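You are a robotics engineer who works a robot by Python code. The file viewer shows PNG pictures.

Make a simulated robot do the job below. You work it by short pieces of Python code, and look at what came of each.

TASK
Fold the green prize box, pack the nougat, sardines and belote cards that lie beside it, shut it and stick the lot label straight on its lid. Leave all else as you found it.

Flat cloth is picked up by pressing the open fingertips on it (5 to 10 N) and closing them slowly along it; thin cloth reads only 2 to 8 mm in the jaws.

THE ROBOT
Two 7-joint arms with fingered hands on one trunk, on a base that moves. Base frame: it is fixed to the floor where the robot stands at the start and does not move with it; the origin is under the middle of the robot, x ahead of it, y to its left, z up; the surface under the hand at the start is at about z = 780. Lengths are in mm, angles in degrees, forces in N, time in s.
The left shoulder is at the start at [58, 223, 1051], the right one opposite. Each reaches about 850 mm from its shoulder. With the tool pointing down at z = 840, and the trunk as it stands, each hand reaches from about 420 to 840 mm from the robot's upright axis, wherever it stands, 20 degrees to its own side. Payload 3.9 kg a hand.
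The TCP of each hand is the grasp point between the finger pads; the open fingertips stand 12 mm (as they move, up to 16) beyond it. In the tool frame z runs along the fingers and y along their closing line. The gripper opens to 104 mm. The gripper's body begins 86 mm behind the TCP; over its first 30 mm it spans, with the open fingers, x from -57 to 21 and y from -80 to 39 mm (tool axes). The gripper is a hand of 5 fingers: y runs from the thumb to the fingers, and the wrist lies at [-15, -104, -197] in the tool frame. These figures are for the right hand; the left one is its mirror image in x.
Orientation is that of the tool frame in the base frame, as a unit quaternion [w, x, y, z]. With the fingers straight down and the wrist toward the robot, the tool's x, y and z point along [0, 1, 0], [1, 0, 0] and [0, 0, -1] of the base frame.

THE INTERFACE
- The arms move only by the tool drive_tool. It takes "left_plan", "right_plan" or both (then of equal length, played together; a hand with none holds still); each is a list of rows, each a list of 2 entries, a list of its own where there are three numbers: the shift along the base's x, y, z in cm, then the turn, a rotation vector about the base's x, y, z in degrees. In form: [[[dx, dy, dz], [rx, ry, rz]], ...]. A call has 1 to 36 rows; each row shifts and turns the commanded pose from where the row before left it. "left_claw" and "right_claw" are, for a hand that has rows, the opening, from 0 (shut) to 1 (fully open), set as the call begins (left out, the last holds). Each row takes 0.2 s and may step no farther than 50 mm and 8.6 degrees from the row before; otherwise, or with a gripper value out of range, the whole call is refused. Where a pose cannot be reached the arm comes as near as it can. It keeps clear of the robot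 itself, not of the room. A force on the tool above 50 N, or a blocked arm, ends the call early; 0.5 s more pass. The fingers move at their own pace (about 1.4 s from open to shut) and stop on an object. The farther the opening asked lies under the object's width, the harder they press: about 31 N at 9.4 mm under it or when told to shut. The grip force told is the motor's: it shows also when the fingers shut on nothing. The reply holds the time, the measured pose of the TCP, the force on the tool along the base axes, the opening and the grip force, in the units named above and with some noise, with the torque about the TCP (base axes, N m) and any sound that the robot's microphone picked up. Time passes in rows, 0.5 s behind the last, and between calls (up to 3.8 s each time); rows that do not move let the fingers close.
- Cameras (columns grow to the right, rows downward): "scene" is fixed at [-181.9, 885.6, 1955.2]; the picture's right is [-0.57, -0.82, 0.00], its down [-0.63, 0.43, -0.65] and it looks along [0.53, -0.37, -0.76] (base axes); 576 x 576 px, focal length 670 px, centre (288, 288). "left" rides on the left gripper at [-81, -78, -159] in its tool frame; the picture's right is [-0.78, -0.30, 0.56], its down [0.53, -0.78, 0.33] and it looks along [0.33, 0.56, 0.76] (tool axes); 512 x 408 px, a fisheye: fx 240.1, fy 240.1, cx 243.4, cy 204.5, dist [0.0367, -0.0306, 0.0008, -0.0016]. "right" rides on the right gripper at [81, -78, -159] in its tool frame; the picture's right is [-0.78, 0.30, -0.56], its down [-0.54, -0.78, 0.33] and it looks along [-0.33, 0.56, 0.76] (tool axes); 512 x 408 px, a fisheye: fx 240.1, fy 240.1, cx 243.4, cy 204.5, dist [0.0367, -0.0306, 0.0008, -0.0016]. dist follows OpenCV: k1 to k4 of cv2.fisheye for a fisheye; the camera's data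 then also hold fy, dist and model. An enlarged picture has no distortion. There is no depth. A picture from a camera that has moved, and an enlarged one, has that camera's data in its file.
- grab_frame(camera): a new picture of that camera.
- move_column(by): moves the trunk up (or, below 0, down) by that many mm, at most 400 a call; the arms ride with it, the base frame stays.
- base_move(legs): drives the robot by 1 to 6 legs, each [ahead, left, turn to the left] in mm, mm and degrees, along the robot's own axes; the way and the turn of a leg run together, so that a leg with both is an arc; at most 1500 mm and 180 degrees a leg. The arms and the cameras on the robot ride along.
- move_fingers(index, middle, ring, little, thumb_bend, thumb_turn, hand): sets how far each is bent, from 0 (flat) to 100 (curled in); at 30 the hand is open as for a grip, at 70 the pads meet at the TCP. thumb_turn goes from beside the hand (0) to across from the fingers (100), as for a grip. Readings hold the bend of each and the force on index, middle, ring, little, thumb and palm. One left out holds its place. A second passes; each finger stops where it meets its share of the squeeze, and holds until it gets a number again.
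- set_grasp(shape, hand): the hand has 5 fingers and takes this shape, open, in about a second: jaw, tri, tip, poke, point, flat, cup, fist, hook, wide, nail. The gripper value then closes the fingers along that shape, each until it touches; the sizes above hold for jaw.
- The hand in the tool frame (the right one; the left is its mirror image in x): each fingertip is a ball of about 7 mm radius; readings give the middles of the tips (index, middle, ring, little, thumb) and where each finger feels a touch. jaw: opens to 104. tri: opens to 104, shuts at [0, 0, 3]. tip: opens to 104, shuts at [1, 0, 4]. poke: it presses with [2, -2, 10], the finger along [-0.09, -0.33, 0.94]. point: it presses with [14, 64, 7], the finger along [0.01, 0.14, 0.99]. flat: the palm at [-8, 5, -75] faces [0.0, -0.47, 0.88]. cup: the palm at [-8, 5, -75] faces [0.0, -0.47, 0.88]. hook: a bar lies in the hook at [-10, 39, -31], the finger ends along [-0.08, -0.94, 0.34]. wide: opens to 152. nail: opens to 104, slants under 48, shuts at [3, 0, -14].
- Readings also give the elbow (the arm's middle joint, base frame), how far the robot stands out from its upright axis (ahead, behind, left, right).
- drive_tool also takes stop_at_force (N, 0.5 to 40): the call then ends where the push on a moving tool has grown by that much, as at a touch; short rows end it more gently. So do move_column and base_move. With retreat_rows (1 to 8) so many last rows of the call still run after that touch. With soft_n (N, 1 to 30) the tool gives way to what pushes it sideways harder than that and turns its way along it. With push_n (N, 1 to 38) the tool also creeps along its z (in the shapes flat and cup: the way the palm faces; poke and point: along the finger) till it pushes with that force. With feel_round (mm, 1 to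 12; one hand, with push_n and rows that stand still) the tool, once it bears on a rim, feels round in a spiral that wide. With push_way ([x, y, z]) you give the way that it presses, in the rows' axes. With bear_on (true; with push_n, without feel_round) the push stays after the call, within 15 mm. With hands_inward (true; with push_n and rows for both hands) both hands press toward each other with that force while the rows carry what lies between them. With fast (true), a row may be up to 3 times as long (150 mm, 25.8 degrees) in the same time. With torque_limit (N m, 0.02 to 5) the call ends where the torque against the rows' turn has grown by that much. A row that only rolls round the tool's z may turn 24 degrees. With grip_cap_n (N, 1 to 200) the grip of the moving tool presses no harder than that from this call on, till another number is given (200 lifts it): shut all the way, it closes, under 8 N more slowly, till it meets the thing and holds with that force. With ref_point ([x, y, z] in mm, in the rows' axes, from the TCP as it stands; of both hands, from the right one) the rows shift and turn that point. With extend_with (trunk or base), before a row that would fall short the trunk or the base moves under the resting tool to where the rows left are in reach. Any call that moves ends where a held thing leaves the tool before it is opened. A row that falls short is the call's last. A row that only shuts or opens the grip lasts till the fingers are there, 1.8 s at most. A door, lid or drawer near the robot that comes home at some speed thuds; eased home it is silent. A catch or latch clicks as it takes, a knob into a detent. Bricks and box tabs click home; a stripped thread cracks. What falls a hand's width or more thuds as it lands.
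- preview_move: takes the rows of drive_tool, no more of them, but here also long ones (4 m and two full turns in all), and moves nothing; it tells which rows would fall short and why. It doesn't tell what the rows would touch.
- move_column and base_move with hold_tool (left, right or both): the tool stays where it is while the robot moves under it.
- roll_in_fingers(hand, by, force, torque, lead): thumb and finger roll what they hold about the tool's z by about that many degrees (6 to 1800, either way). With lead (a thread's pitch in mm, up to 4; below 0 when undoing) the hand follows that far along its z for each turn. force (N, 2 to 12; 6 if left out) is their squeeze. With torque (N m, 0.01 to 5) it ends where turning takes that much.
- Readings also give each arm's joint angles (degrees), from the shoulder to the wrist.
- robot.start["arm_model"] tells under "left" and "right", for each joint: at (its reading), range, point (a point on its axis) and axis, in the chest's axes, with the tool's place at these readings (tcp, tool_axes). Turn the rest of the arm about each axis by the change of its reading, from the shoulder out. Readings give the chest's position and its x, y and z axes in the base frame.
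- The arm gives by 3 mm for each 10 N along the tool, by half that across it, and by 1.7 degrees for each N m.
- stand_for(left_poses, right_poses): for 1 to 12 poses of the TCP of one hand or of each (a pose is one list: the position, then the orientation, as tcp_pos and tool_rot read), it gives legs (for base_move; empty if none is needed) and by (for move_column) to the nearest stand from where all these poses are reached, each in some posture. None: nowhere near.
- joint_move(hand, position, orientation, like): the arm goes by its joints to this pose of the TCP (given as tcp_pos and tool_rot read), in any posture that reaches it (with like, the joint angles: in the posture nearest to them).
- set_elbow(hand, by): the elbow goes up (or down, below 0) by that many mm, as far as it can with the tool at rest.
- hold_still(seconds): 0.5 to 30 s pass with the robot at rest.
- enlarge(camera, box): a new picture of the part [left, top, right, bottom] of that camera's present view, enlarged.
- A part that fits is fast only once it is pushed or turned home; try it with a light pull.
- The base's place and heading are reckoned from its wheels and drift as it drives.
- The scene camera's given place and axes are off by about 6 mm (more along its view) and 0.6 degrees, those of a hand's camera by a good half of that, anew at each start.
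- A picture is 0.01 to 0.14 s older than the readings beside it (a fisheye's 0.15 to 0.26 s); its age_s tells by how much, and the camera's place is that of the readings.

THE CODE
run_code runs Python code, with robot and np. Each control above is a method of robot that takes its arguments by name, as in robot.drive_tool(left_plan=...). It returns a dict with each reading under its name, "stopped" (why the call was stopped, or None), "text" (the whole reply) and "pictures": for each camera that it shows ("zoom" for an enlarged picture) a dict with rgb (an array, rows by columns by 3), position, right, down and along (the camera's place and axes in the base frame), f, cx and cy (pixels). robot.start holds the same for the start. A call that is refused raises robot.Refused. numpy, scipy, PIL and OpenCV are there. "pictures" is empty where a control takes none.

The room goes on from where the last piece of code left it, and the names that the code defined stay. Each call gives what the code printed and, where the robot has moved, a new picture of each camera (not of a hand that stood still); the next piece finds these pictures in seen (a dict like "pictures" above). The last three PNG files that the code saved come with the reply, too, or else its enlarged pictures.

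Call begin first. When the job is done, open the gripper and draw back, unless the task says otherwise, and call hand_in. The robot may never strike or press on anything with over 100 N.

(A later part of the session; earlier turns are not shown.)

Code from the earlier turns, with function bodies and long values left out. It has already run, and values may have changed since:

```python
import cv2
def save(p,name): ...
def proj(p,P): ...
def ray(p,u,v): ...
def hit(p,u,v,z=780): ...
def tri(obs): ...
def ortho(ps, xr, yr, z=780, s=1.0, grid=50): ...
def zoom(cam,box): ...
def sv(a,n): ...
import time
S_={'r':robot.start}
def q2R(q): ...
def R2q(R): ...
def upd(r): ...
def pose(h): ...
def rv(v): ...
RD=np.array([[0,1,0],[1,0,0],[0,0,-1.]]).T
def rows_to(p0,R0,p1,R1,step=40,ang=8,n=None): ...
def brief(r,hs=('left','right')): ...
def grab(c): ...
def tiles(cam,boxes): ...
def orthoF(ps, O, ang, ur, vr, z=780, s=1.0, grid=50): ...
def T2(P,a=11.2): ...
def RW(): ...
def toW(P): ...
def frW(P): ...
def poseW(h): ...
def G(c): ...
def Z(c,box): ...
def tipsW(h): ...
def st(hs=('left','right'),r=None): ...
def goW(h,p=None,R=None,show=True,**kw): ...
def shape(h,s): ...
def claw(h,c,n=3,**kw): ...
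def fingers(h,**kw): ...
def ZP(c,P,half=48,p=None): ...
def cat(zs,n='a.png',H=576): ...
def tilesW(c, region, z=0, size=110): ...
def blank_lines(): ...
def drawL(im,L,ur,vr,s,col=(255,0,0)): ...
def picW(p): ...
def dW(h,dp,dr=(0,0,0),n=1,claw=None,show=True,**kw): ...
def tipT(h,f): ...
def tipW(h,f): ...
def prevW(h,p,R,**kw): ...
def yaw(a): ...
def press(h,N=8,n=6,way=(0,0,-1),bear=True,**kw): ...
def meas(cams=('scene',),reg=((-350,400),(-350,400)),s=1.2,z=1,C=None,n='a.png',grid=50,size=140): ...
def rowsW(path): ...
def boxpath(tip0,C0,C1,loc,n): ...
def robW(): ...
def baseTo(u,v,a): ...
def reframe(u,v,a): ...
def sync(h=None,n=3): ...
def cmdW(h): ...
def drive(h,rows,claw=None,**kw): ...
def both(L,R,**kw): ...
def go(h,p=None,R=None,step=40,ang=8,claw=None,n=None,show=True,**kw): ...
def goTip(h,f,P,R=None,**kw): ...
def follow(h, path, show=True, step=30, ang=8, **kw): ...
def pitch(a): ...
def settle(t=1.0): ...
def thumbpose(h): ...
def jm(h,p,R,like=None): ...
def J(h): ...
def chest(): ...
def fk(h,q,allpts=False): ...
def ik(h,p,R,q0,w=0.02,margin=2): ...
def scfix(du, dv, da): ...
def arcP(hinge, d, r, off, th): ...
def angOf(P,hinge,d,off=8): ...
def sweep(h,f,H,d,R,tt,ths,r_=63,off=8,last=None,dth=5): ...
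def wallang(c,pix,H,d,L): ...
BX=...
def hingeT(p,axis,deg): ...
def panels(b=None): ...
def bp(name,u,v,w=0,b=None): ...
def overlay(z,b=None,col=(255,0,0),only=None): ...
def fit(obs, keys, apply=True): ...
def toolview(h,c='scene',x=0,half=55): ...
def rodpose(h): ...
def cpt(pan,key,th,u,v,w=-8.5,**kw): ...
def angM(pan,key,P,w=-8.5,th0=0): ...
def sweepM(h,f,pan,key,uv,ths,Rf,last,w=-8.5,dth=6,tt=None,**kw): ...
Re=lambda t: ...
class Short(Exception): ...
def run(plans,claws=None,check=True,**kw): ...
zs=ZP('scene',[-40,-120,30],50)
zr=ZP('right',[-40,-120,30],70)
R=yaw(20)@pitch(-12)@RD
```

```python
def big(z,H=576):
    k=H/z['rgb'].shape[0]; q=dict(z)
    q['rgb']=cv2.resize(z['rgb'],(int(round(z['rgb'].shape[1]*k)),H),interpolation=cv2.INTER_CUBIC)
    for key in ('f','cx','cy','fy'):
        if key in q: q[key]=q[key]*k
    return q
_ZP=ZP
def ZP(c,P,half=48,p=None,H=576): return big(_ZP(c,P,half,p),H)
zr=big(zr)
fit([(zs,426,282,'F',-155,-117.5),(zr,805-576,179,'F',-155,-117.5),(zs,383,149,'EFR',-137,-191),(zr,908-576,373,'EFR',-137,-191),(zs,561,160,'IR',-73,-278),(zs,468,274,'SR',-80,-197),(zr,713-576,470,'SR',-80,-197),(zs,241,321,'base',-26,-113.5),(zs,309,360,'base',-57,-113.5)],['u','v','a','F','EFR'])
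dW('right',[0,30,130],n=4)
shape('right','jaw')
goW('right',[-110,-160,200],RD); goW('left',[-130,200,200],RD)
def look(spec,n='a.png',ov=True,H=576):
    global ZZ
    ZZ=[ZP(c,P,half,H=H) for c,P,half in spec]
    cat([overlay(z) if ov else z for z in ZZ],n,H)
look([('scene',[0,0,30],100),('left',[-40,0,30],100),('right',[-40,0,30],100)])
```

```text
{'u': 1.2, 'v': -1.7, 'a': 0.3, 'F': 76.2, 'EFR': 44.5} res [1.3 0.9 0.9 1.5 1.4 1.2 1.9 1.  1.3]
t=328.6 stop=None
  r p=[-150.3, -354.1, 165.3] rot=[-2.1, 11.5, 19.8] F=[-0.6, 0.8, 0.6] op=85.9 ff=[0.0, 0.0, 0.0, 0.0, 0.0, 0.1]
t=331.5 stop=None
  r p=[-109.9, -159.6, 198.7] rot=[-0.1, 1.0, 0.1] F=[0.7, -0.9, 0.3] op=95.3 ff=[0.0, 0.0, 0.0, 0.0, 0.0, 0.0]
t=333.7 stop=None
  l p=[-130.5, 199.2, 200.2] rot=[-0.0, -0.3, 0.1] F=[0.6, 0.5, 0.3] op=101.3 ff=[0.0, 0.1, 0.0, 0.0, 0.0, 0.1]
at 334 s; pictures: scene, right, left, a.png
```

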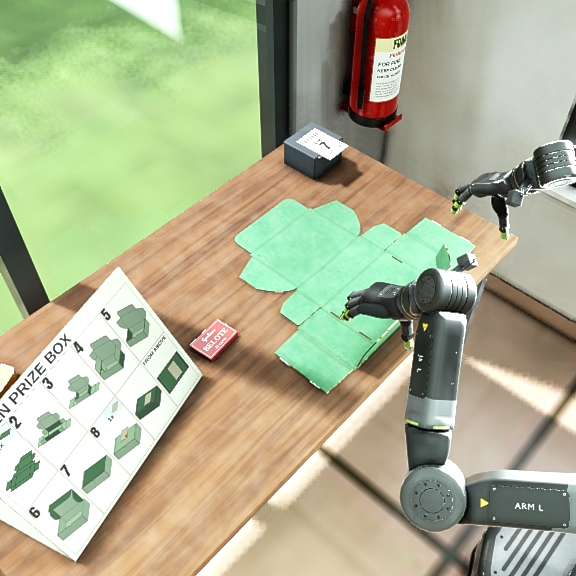

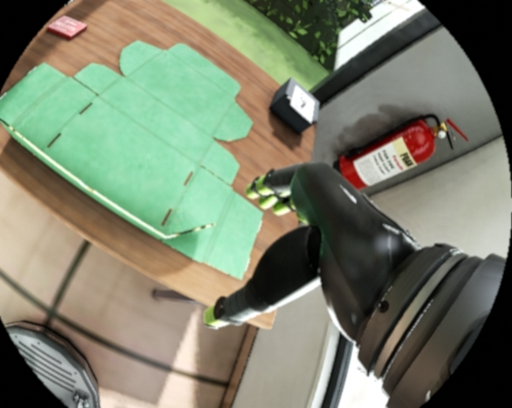

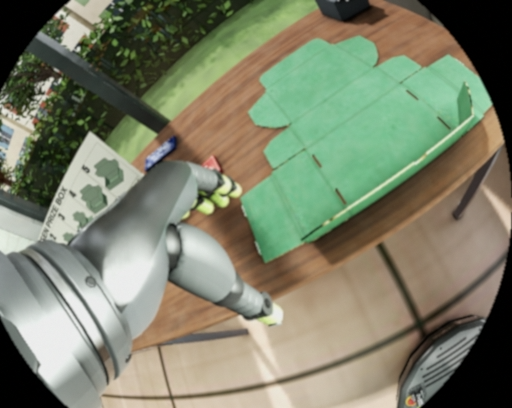

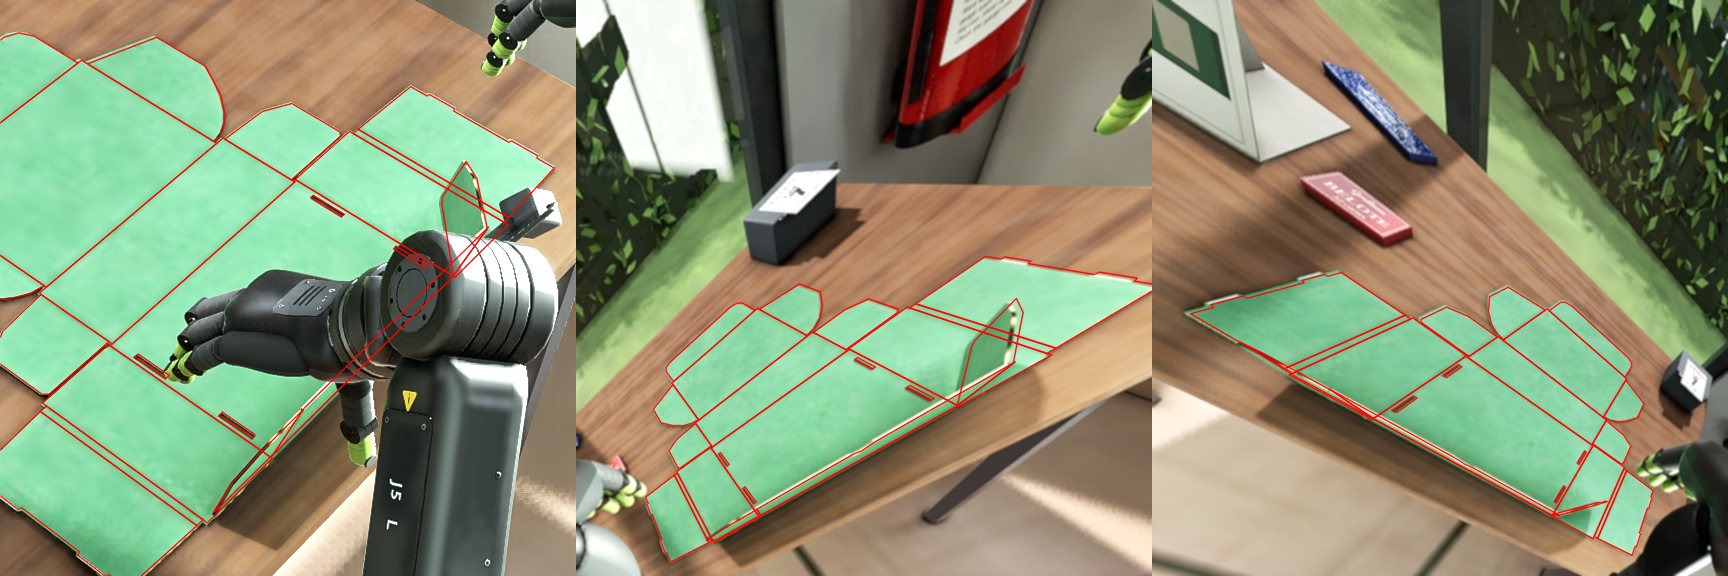

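```python
def boxT(C):
    T=np.eye(4); T[:3,:3]=yaw(C[2]); T[:2,3]=C[:2]; return T
def curC(): return np.array([BX['u'],BX['v'],BX['a']])
def carry(h,Cs,n=12,**kw):
    p,R=cmdW(h); H=np.eye(4); H[:3,:3]=R; H[:3,3]=p
    rel=np.linalg.inv(boxT(curC()))@H; path=[]; C0=curC()
    for C1 in Cs:
        for t in np.linspace(0,1,n+1)[1:]:
            T=boxT(C0*(1-t)+np.array(C1)*t)@rel; path.append((T[:3,3],T[:3,:3]))
        C0=np.array(C1,float)
    r=follow(h,path,**kw)
    if not r['stopped']: BX['u'],BX['v'],BX['a']=[float(x) for x in Cs[-1]]
    return r
goW('left',[-230,330,220],yaw(10)@RD)
Rp=yaw(BX['a'])@pitch(10)@RD
P=bp('F',-78.5-55,50); print(P)
claw('right',0.5,4)
goW('right',P+[-15,0,80],Rp); goW('right',P,Rp,step=20)
r=claw('right',0,8,grip_cap_n=12); st('right'); print(r['right_grip_force'],r['right_fingertips'])
look([('scene',P,60),('right',P,80)])
```

```text
t=337.8 stop=None
  l p=[-230.9, 332.2, 221.6] rot=[0.1, -0.1, 9.7] F=[-0.9, -0.2, -0.1] op=101.3 ff=[0.0, 0.0, 0.0, 0.0, 0.1, 0.1]
[-90.56561163  47.84685774  54.42354537]
t=342.1 stop=None
  r p=[-105.5, 49.2, 132.1] rot=[-0.4, -9.4, 0.2] F=[0.7, -0.3, 0.4] op=52.1 ff=[0.0, 0.0, 0.0, 0.0, 0.1, 0.1]
t=343.5 stop=None
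  r p=[-90.1, 48.8, 51.7] rot=[-0.3, -9.4, 0.2] F=[-0.1, -0.5, 0.7] op=52.1 ff=[0.0, 0.0, 0.0, 0.0, 0.0, 0.0]
t=347.3 stop=None
  r p=[-90.1, 48.8, 52.1] rot=[-0.3, -9.4, 0.4] F=[-0.2, 0.6, 0.4] op=0.7 ff=[5.3, 2.3, 1.1, 0.9, 9.7, 0.0]
11.7 [[4.9, 4.1, 4.8], [-10.8, 4.5, 2.6], [-27.7, 3.5, 0.0], [-43.4, 3.4, -12.0], [0.1, -8.6, 1.9]]
at 347 s; pictures: scene, right, left, a.png
```

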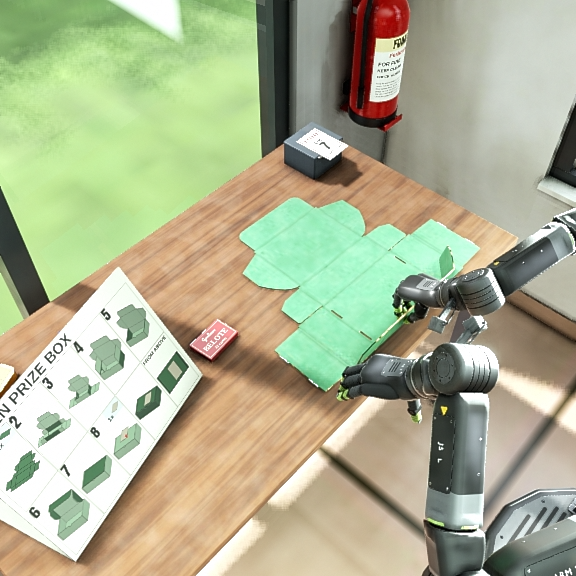

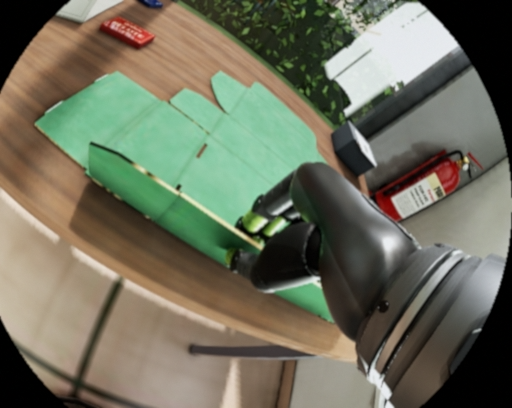

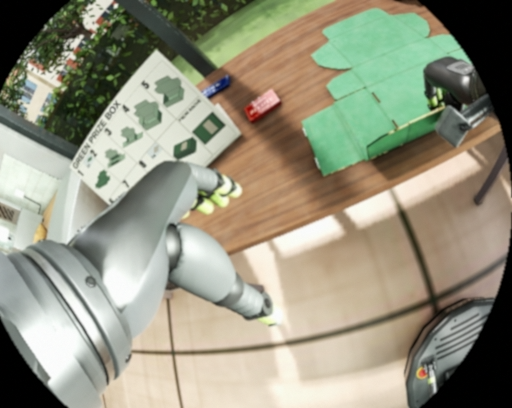

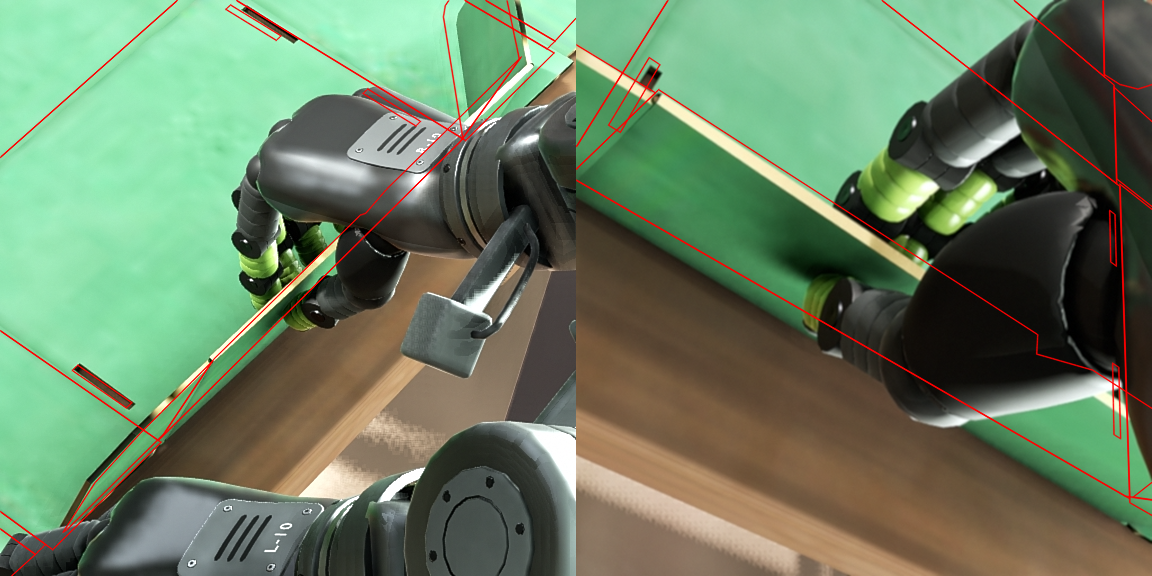

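```python
BX['a']=-1.7; BX['u']=-1
carry('right',[[-40,-100,10],[-50,-100,45]],n=10)
look([('scene',[50,0,0],170)],H=800)
```

```text
t=352.2 stop=None
  r p=[-149.6, -131.6, 53.5] rot=[3.7, -8.5, 46.7] F=[0.3, -1.3, 0.0] op=0.3 ff=[8.9, 0.7, 0.0, 0.0, 9.3, 0.1]
at 352 s; pictures: scene, right, a.png
```

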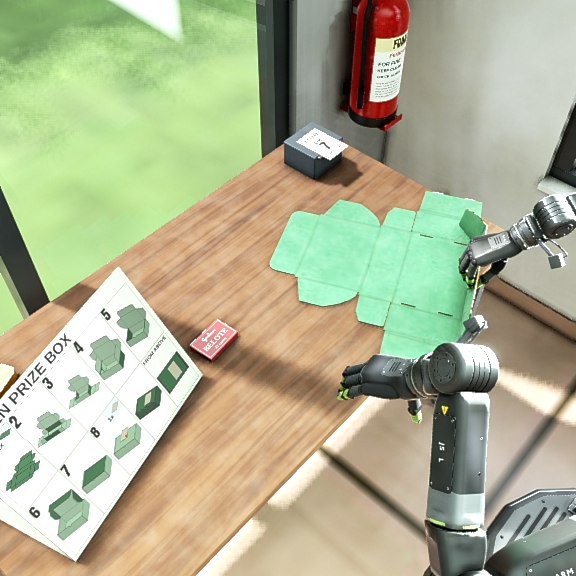

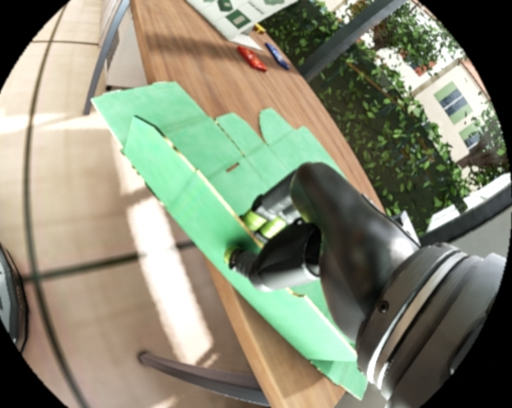

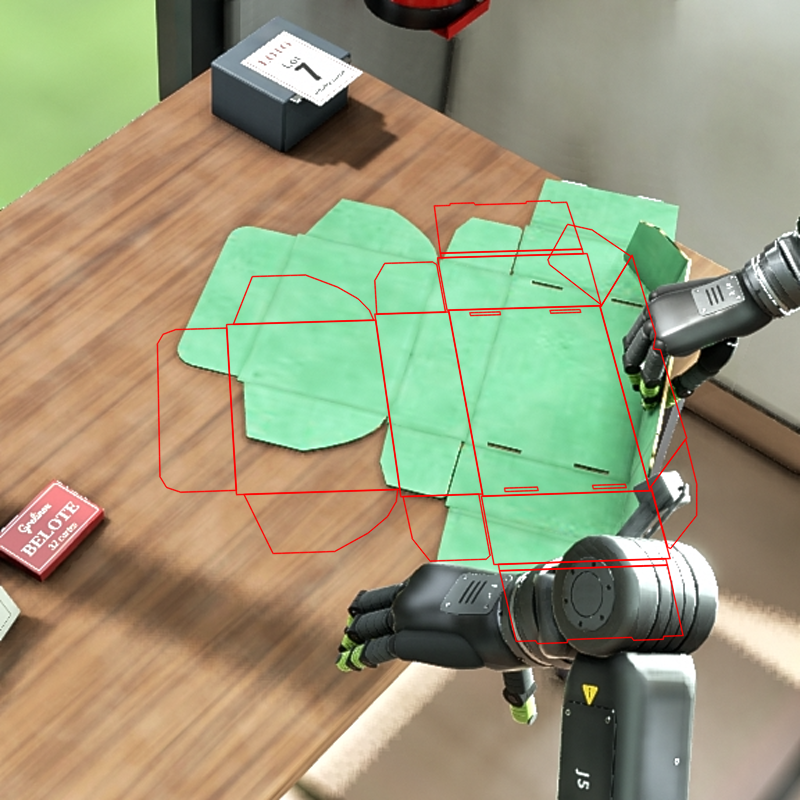

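```python
r=claw('right',0,8,grip_cap_n=24); st('right'); print(r['right_grip_force'],r['right_fingertips'])
look([('scene',[50,0,0],170)],H=800)
```

```text
t=354.1 stop=None
  r p=[-149.8, -131.3, 53.5] rot=[3.7, -8.5, 46.7] F=[0.7, -0.5, 0.5] op=0.3 ff=[15.8, 4.8, 0.0, 0.1, 20.8, 0.0]
24.2 [[7.4, 6.2, 4.2], [-12.3, 2.5, 2.3], [-26.4, 2.5, -2.1], [-41.4, 1.3, -11.0], [1.3, -6.7, 2.5]]
at 354 s; pictures: scene, a.png
```

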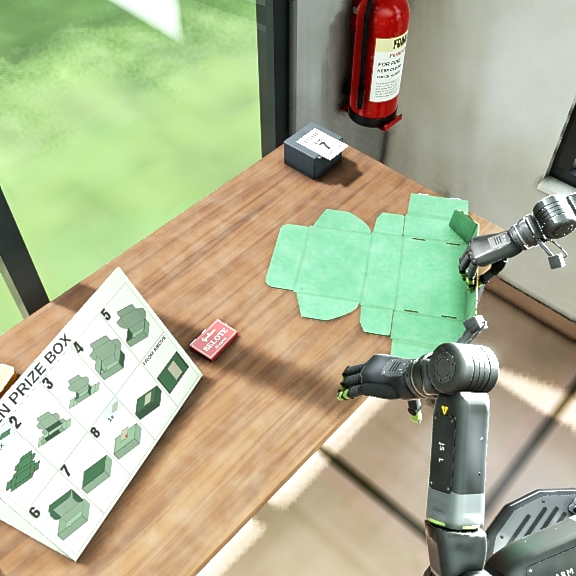

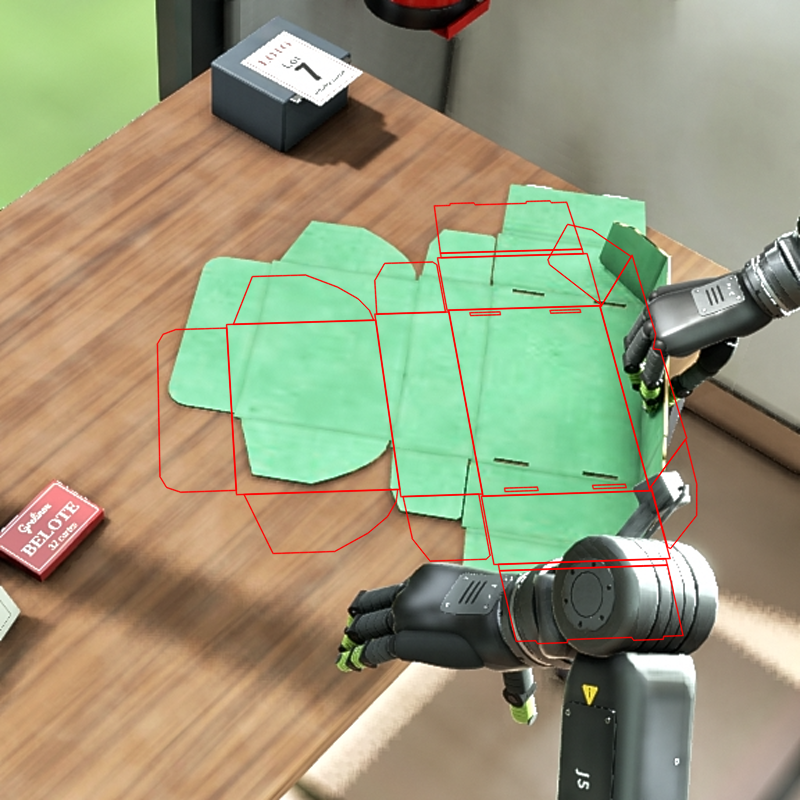

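```python
from scipy.optimize import minimize
def classes(z):
    a=z['rgb'].astype(float); R_,G_,B_=a[...,0],a[...,1],a[...,2]
    green=(G_>R_*1.18+4)&(B_>R_*0.97)&(G_>B_*1.08)
    bg=((R_>G_*1.08)&(R_>B_*1.15))
    return green,bg
def rend(z,b):
    m=np.zeros(z['rgb'].shape[:2],np.uint8)
    for n,(T,pts) in panels(b).items():
        if n.startswith('slot'): continue
        for w in (-1.2,1.2):
            Q=np.array([[u,v,w,1.] for u,v in pts])@T.T
            cv2.fillPoly(m,[np.round(np.clip(proj(z,Q[:,:3])-0.5,-2000,3000)*16).astype(np.int32)],255,cv2.LINE_8,4)
    return m>0
def sfit(zs,keys,scale=None,apply=True):
    cl=[classes(z) for z in zs]; x0=np.array([BX[k] for k in keys],float)
    def f(x):
        b=dict(BX); b.update(zip(keys,x)); s=0
        for z,(g,bg) in zip(zs,cl):
            m=rend(z,b); s+=(m&bg).sum()+(g&~m).sum()
        return s
    x=x0
    for sc_ in (scale or (12,3)):
        sim=np.vstack([x]+[x+np.eye(len(x))[i]*sc_*(0.5 if keys[i]=='a' else 1) for i in range(len(x))])
        s=minimize(f,x,method='Nelder-Mead',options=dict(initial_simplex=sim,xatol=0.15,fatol=3,maxfev=120*len(x))); x=s.x
    print(dict(zip(keys,x.round(1).tolist())),'miss',s.fun)
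    if apply: BX.update(zip(keys,x.tolist()))
BX.update(a=31,u=-25,v=-130)
t=time.time(); sfit(ZZ,['u','v','a']); print(time.time()-t)
carry('right',[[-45,-110,60],[-55,-100,84]],n=8); J('right')
look([('scene',[-50,20,0],170)],H=800); sfit(ZZ,['u','v','a']); cat([overlay(z) for z in ZZ],H=800)
```

```text
{'u': -49.5, 'v': -128.3, 'a': 31.4} miss 1356.0
1.1799161434173584
t=357.8 stop=None
  r p=[-112.6, -177.8, 52.9] rot=[8.0, -6.9, 99.1] F=[0.2, -1.1, 0.7] op=0.3 ff=[16.4, 5.1, 0.1, 0.0, 21.5, 0.0]
  j right [94.1, 35.3, -88.1, 55.9, 133.4, -79.2, -84.6] elbow [-369. -399.  250.]
{'u': -46.1, 'v': -103.7, 'a': 78.8} miss 1924.0
at 358 s; pictures: scene, right, a.png
```

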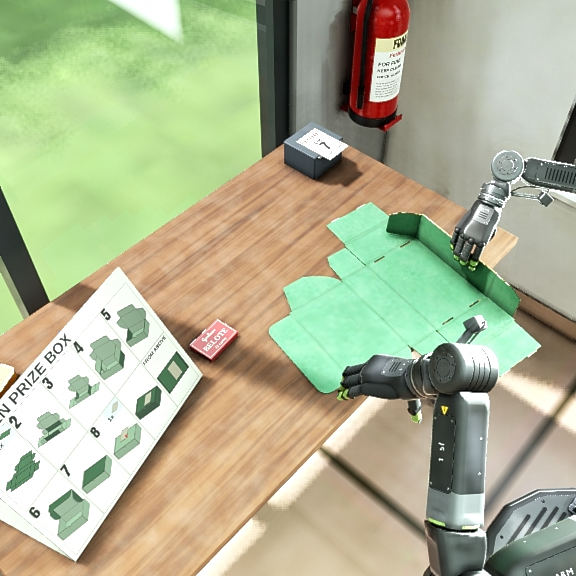

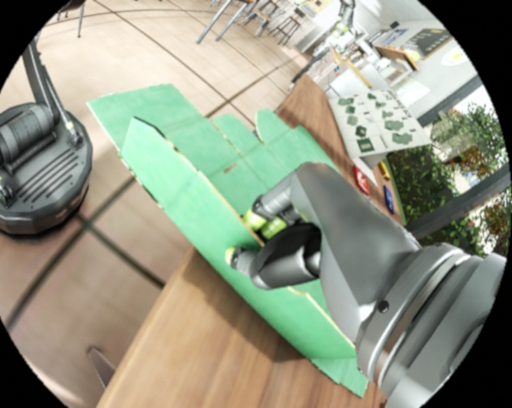

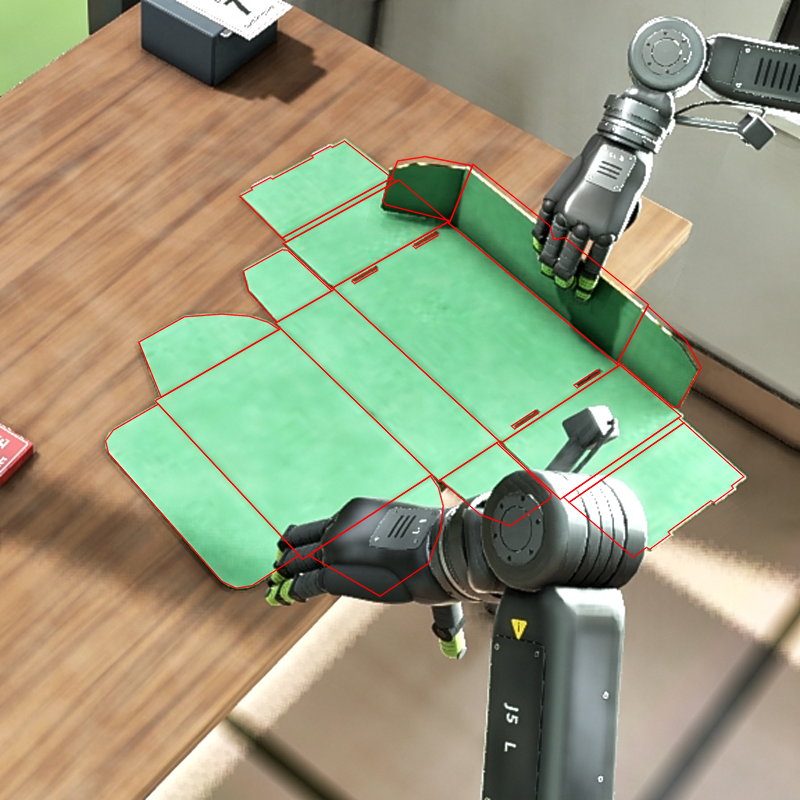

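```python
carry('right',[[-52,-100,94]],n=6); J('right')
look([('scene',[-50,20,0],170)],H=800); sfit(ZZ,['u','v','a'])
claw('right',0.45,5); dW('right',[0,0,80],n=3)
look([('scene',[-50,20,0],170)],H=800); sfit(ZZ,['u','v','a','F']); cat([overlay(z) for z in ZZ],H=800)
```

```text
t=360.6 stop=None
  r p=[-97.1, -189.7, 54.0] rot=[9.3, -6.0, 114.6] F=[0.2, 0.4, -0.2] op=0.3 ff=[15.1, 5.5, 0.6, 0.3, 21.4, 0.0]
  j right [94.8, 19.3, -87.6, 24.4, 131.5, -101.4, -106.4] elbow [-331. -319.  254.]
{'u': -72.9, 'v': -93.1, 'a': 107.1} miss 3899.0
t=364.1 stop=None
  r p=[-97.7, -187.5, 132.8] rot=[9.4, -6.1, 114.7] F=[-0.4, -0.1, -0.1] op=46.8 ff=[0.0, 0.0, 0.1, 0.1, 0.0, 0.1]
{'u': -71.9, 'v': -93.9, 'a': 107.3, 'F': 85.6} miss 2502.0
at 364 s; pictures: scene, right, a.png
```

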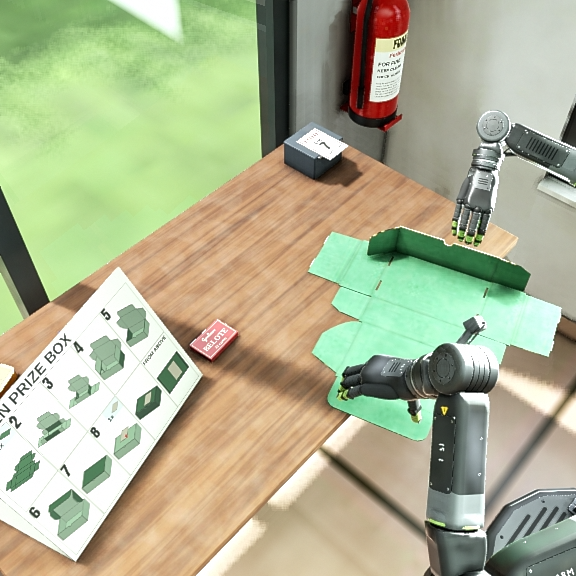

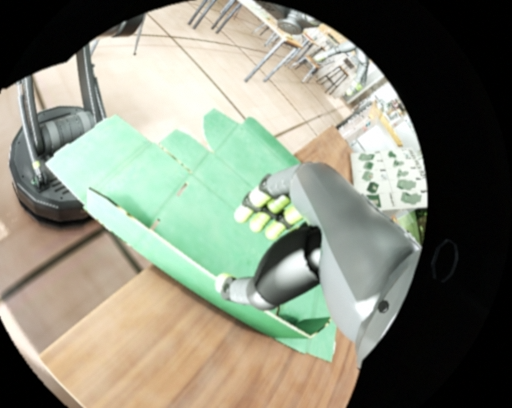

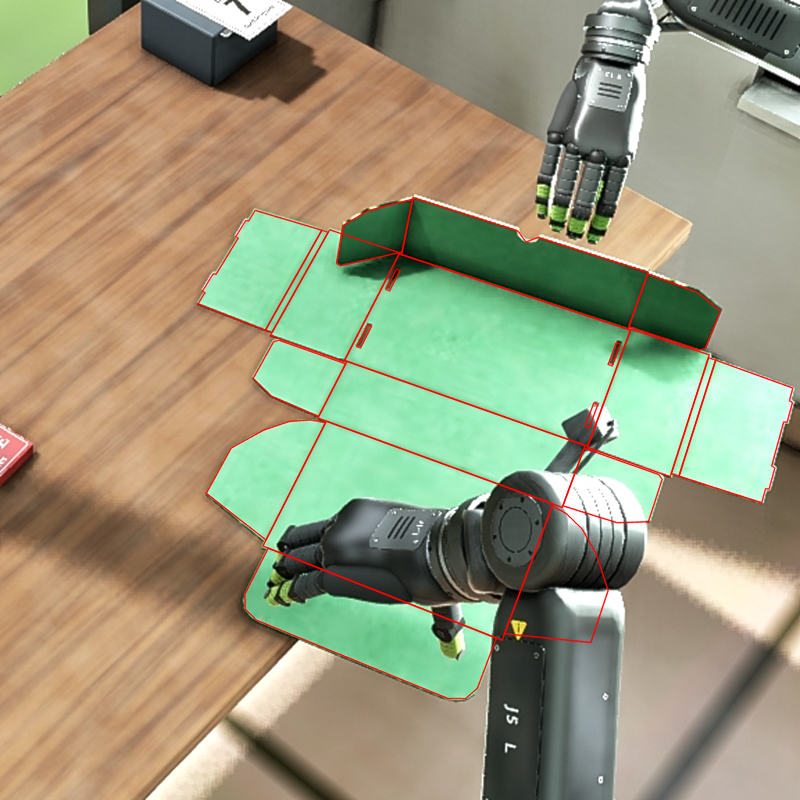

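```python
goW('right',[-150,-200,200],yaw(40)@RD); shape('right','jaw')
c=robW(); baseTo(c[0]+60,c[1]+40,c[2]); sync(n=2)
goW('right',[-60,-170,220],yaw(25)@RD); goW('left',[-150,300,220],yaw(-20)@RD)
def register(P,half=(150,130,130),cams=('left','right')):
    zs=ZP('scene',P,half[0],H=700); zh=[ZP(c,P,half[1],H=600) for c in cams]
    sfit([zs],['u','v','a']); Cs=curC()
    sfit(zh,['u','v','a']); Ch=curC()
    da=Ch[2]-Cs[2]; d=Ch[:2]-yaw(da)[:2,:2]@Cs[:2]; print('scene fix',d.round(1),round(da,2))
    return d,da,zh
d,da,zh=register([-80,20,0])
cat([overlay(z) for z in zh])
```

```text
t=366.7 stop=None
  r p=[-150.8, -199.6, 199.7] rot=[-0.1, 0.3, 40.0] F=[0.4, 0.3, -0.1] op=46.8 ff=[0.0, 0.1, 0.0, 0.0, 0.1, 0.0]
None [-642.    36.6    0. ]
t=371.9 stop=None
  r p=[-58.7, -168.7, 221.5] rot=[-0.1, 0.1, 25.1] F=[-0.6, 0.4, 0.4] op=99.0 ff=[0.1, 0.0, 0.1, 0.0, 0.0, 0.0]
t=373.8 stop=None
  l p=[-150.0, 300.5, 220.1] rot=[-0.1, -0.1, -19.9] F=[0.5, 0.1, -0.8] op=101.3 ff=[0.0, 0.0, 0.0, 0.1, 0.0, 0.1]
{'u': -72.2, 'v': -93.8, 'a': 107.2} miss 2457.0
{'u': -74.1, 'v': -92.7, 'a': 107.0} miss 6448.0
scene fix [-1.5  0.8] -0.23
at 374 s; pictures: scene, right, left, a.png
```

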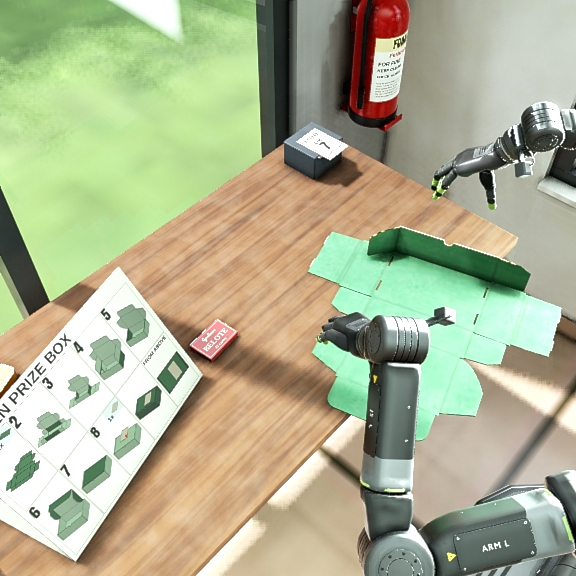

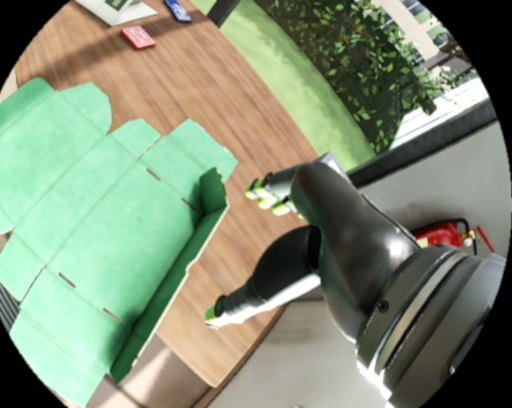

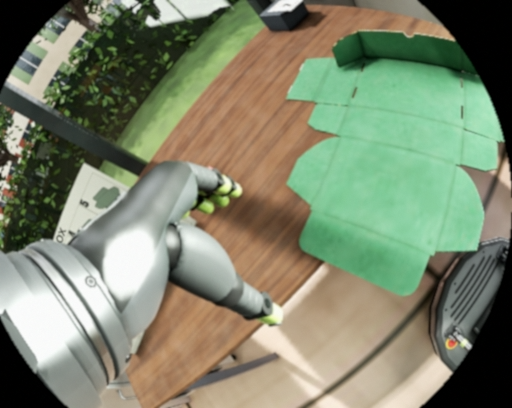

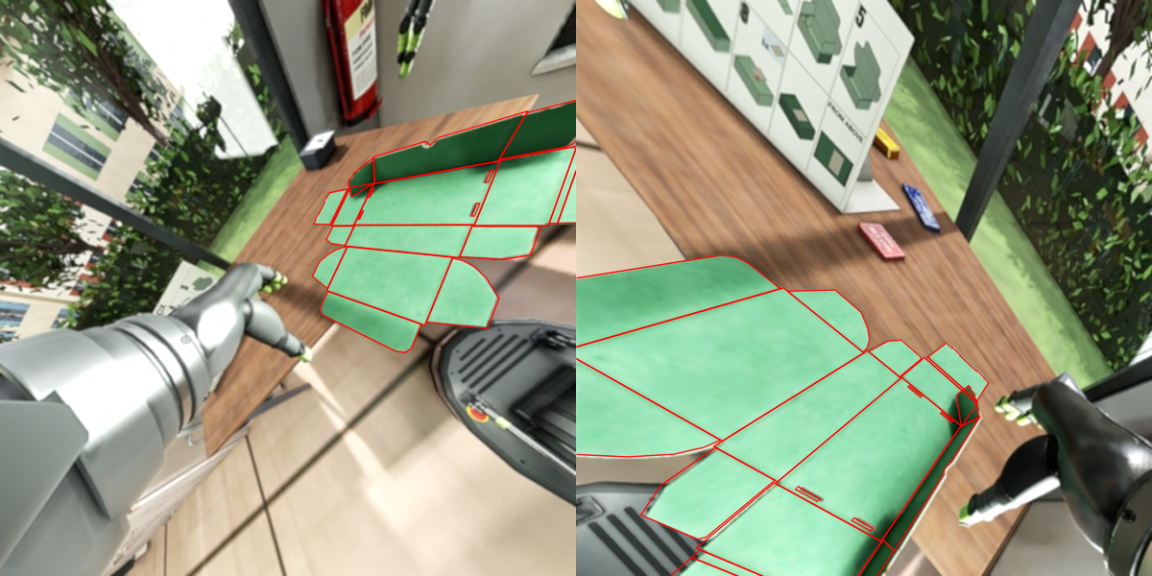

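```python
scfix(d[0],d[1],da)
def hold(h,P,ya,N=26,pt=1.2,z0=None):
    R=yaw(ya)@pitch(pt)@RD; P=np.array(P,float)
    zc=max(tipT(h,'middle')[2],tipT(h,'thumb')[2])+7+2
    if z0: goW(h,[P[0],P[1],z0],R,show=False)
    goW(h,[P[0],P[1],zc+14],R,show=False)
    r=dW(h,[0,0,-22],n=9,stop_at_force=3,show=False)
    if not r['stopped']: print('NO TOUCH')
    press(h,N,n=8); print(tipsW(h)[[0,1,4]].round(1).tolist())
def release(h,up=30):
    drive(h,rows_to(np.zeros(3),np.eye(3),[0,0,up],np.eye(3),step=12)); sync(h,1); st(h)
def thumbpose(h):
    shape(h,'nail'); claw(h,0.35,5); fingers(h,index=98,middle=98,ring=98,little=98)
    for i in range(4):
        if S_['r'][h+'_bend'][0]>95: break
        settle(1.0)
    print(h,S_['r'][h+'_bend'],S_['r'][h+'_fingertips'])
goW('left',[-250,380,150],yaw(-40)@pitch(15)@RD)
thumbpose('left')
hold('right',bp('L',222,-55),78,26,pt=0.8,z0=150); J('right')
Rt=yaw(BX['a']-180)@pitch(25)@RD
goTip('left','thumb',bp('T',420,55,60),Rt); goTip('left','thumb',bp('T',415,55,-13),Rt); J('left')
look([('scene',bp('T',350,30),70),('left',bp('T',360,50),80),('right',bp('T',360,50),80)])
```

```text
t=375.1 stop=None
  l p=[-248.8, 379.0, 148.0] rot=[-5.1, -14.6, -39.5] F=[-0.5, 0.0, 0.0] op=101.3 ff=[0.0, 0.0, 0.0, 0.0, 0.0, 0.0]
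left [98.0, 98.0, 98.0, 98.0, 46.0, 100.0] [[-5.3, -8.8, -54.8], [10.2, -9.2, -54.2], [24.6, -12.7, -59.2], [35.5, -11.3, -64.2], [-1.4, -25.5, -14.8]]
t=389.1 stop=None
  r p=[-84.1, 138.0, 11.1] rot=[0.9, -2.6, 77.6] F=[-2.5, -6.6, 26.5] op=103.6 ff=[0.0, 18.0, 0.0, 0.0, 9.1, 0.0]
[[-78.1, 197.2, 10.8], [-61.2, 192.1, 9.5], [-96.7, 79.9, 7.3]]
  j right [96.5, 10.4, -98.0, 70.4, 105.1, -43.8, -24.9] elbow [-261. -227.  251.]
t=391.3 stop=None
  l p=[-239.1, 265.3, 57.8] rot=[-15.8, -21.4, -71.5] F=[0.5, -0.6, 1.1] op=27.7 ff=[0.0, 0.1, 0.0, 0.0, 0.0, 0.0]
t=392.1 stop=None
  l p=[-236.9, 259.8, -15.8] rot=[-15.8, -21.4, -71.7] F=[0.1, -0.2, 0.9] op=27.7 ff=[0.0, 0.0, 0.0, 0.0, 0.0, 0.1]
  j left [49.2, 77.7, -62.2, 111.1, 138.2, -38.3, -81.1] elbow [-526.  574.  212.]
at 392 s; pictures: scene, right, left, a.png
```

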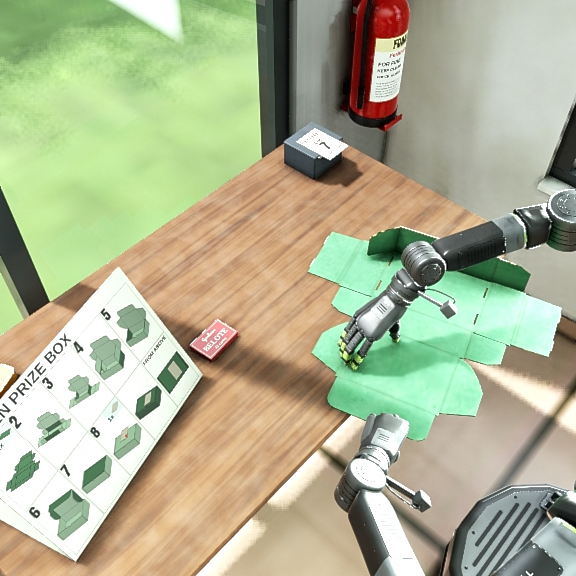

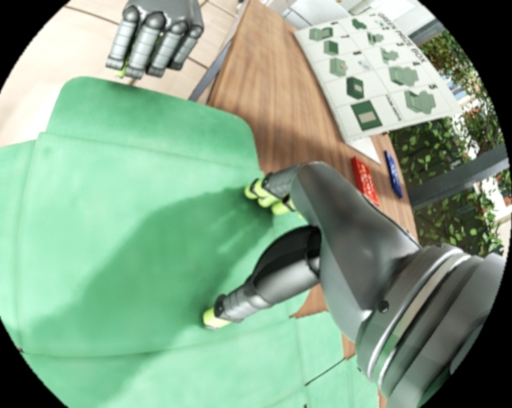

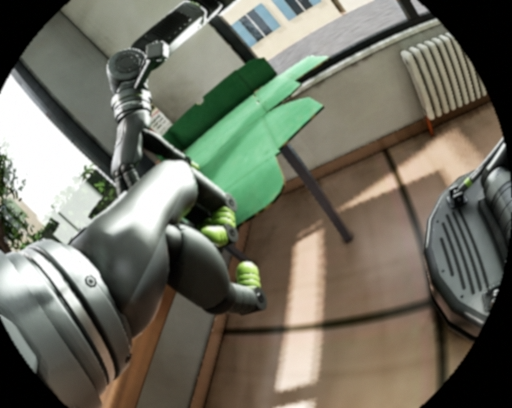

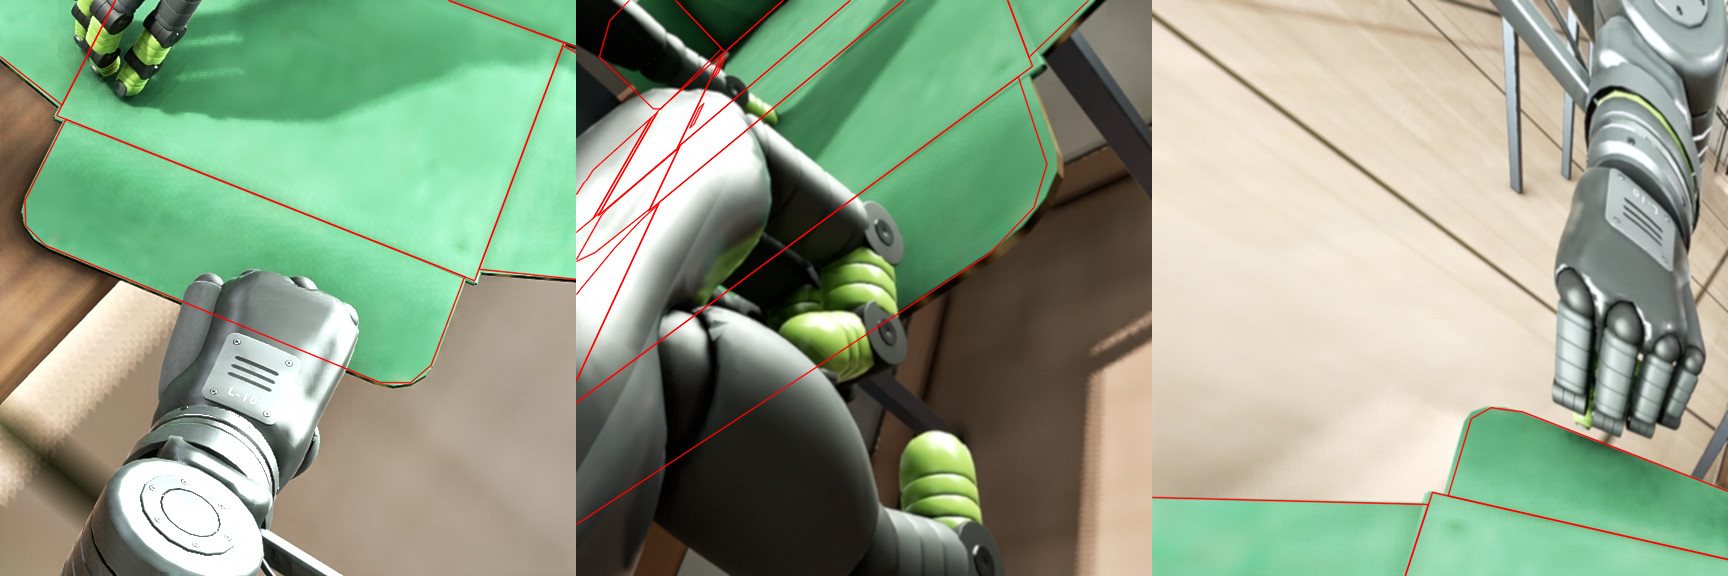

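```python
goTip('left','thumb',bp('T',366,55,-11),Rt,step=12)
sweepM('left','thumb','T','T',(366,55),[10,30,50,75,100,104,85,75,65,55],Rt,0)
goTip('left','thumb',bp('L',400,55,60),Rt)
BX['T']=65
look([('scene',bp('L',300,0),80),('right',bp('L',310,30),90)])
```

```text
t=393.7 stop=None
  l p=[-222.2, 212.9, -13.7] rot=[-15.8, -21.4, -71.6] F=[-0.2, -0.1, 0.6] op=27.7 ff=[0.1, 0.0, 0.0, 0.1, 0.0, 0.1]
cmd 10 ang 6.8 at [366.  54.] [0.0, 0.0, 0.0, 0.0, 2.3, 0.1] [ 0.6 -0.1 -1.8] | o [0.0, 14.9, 0.1, 0.1, 10.4, 0.0]  
cmd 30 ang 25.2 at [365.  53.] [0.1, 0.0, 0.1, 0.0, 5.0, 0.0] [-0.1 -0.3 -5.7] | o [0.0, 14.9, 0.0, 0.0, 10.4, 0.0]  
cmd 50 ang 46.9 at [364.  54.] [0.0, 0.1, 0.0, 0.1, 4.7, 0.0] [ 0.3  2.7 -4.4] | o [0.0, 15.4, 0.0, 0.0, 10.1, 0.1]  
cmd 75 ang 72.4 at [363.  54.] [0.0, 0.1, 0.0, 0.1, 4.2, 0.1] [-0.7  4.3 -3.1] | o [0.0, 15.0, 0.1, 0.0, 10.3, 0.1]  
cmd 100 ang 99.7 at [364.  55.] [0.1, 0.0, 0.1, 0.0, 3.8, 0.0] [-0.8  4.7 -1.2] | o [0.1, 14.6, 0.1, 0.0, 10.3, 0.0]  
cmd 104 ang 103.8 at [364.  55.] [0.0, 0.0, 0.0, 0.1, 3.6, 0.0] [-0.9  3.7 -0.4] | o [0.0, 14.0, 0.1, 0.0, 11.3, 0.1]  
cmd 85 ang 85.3 at [364.  54.] [0.0, 0.0, 0.0, 0.0, 1.4, 0.0] [-0.1  0.9  0.8] | o [0.1, 14.9, 0.1, 0.0, 10.3, 0.0]  
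cmd 75 ang 74.0 at [364.  55.] [0.1, 0.0, 0.1, 0.0, 0.4, 0.0] [-0.6  0.4  0.1] | o [0.0, 14.4, 0.0, 0.0, 10.8, 0.1]  
cmd 65 ang 65.9 at [363.  55.] [0.0, 0.0, 0.0, 0.1, 0.0, 0.0] [-0.1 -0.3  0.5] | o [0.0, 14.7, 0.0, 0.0, 10.1, 0.0]  
cmd 55 ang 56.9 at [365.  54.] [0.0, 0.9, 0.0, 0.0, 0.0, 0.1] [-0.  -0.2  1.2] | o [0.0, 14.5, 0.0, 0.0, 10.6, 0.0]  
t=405.1 stop=None
  l p=[-232.2, 243.4, 59.6] rot=[-15.9, -21.7, -71.4] F=[0.2, -0.4, -0.2] op=28.2 ff=[0.0, 0.0, 0.0, 0.1, 0.1, 0.0]
at 405 s; pictures: scene, right, left, a.png
```

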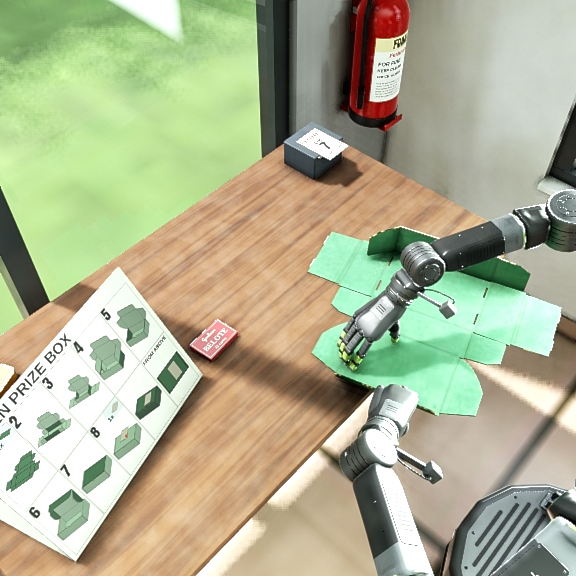

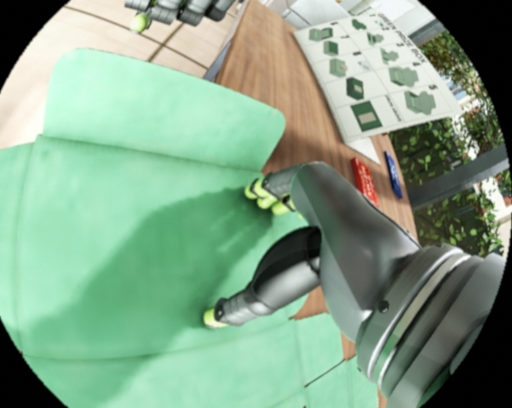

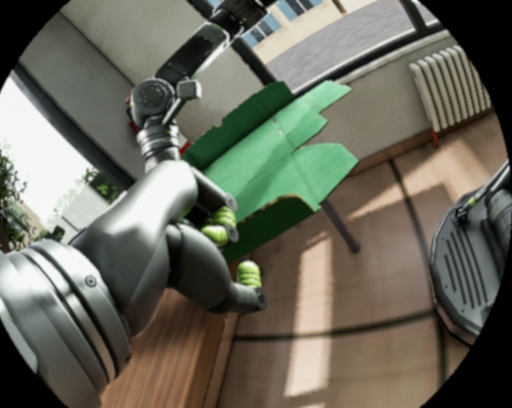

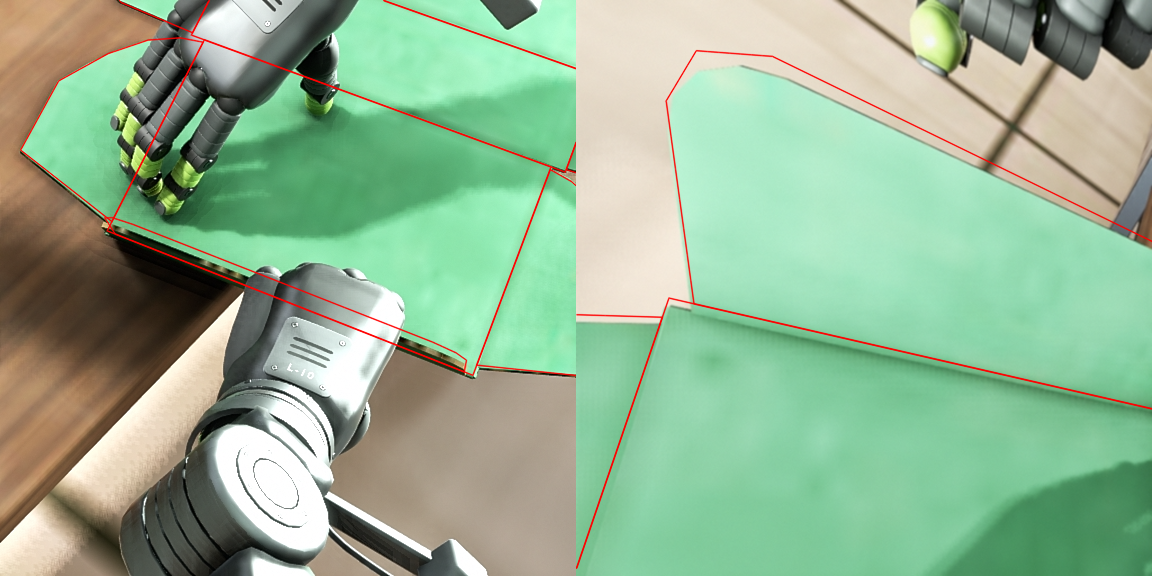

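```python
BX['T']=59
release('right')
hold('right',bp('base',-3,-42),60,26,pt=1.2,z0=60); J('right')
goTip('left','thumb',bp('L',470,60,70),Rt)
shape('left','flat'); settle(1.5); print(S_['r']['left_fingertips'])
Rfl=yaw(-68)@pitch(42)@RD
goTip('left','middle',bp('L',390,58,30),Rfl); goTip('left','middle',bp('L',370,58,-18),Rfl); J('left')
print(tipsW('left').round())
look([('scene',bp('L',330,30),70),('left',bp('L',330,50),80)])
```

```text
(resync right e=11.6 ea=1.9) []
t=409.1 stop=None
  r p=[-86.4, 136.7, 24.8] rot=[0.4, -0.7, 78.0] F=[0.5, 0.3, -0.3] op=103.6 ff=[0.0, 0.0, 0.0, 0.0, 0.0, 0.1]
t=416.2 stop=None
  r p=[-34.5, -84.0, 13.0] rot=[0.8, -2.3, 60.0] F=[-4.8, -6.7, 27.7] op=96.8 ff=[0.0, 14.5, 0.0, 0.0, 12.3, 0.0]
[[-10.8, -29.4, 12.6], [4.9, -38.4, 11.9], [-64.3, -135.6, 9.3]]
  j right [96.0, 37.5, -96.6, 78.4, 105.4, -44.4, -26.7] elbow [-312. -369.  250.]
t=418.0 stop=None
  l p=[-257.4, 308.6, 68.8] rot=[-15.7, -21.5, -71.5] F=[-0.2, 0.5, -0.1] op=28.2 ff=[0.0, 0.1, 0.0, 0.0, 0.0, 0.0]
[[-11.2, 95.5, -24.8], [11.7, 105.5, -19.8], [32.6, 97.0, -24.0], [55.4, 77.2, -38.0], [-40.1, 56.0, -46.5]]
t=424.1 stop=stopped in row 4 (left hand): the arm was blocked; the commanded pose is now the measured one
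  l p=[-275.2, 315.3, 19.6] rot=[-19.3, -32.7, -66.5] F=[-0.3, -0.0, -0.5] op=95.9 ff=[0.0, 0.0, 0.1, 0.0, 0.1, 0.0]
Traceback (most recent call last):
  File "code12", line 27, in goW
    r=go(h,None if p is None else frW(p),None if R is None else RW()@R,show=False,**kw)
  File "code28", line 34, in go
    r=drive(h,rows[:36],claw,**kw); rows=rows[36:]
  File "code28", line 27, in drive
    def drive(h,rows,claw=None,**kw): return run({h:rows},{h:claw},**kw)
                                             ~~~^^^^^^^^^^^^^^^^^^^^^^^^
  File "code41", line 7, in run
    if 'fall short' in t: raise Short(' | '.join(l for l in t.split('\n') if 'short' in l))
                          ^^^^^^^^^^^^^^^^^^^^^^^^^^^^^^^^^^^^^^^^^^^^^^^^^^^^^^^^^^^^^^^^^
Short: left hand would fall short: row 1, 2, 3, 4 (row 1: joint 3, 5 at its end (1 is at the shoulder); short by 30.0 mm and 2.0 degrees; another posture of the arm reaches the last pose; with extend_with the robot looks for a place from which the rows are in reach)
at 424 s; pictures: scene, right, left
```

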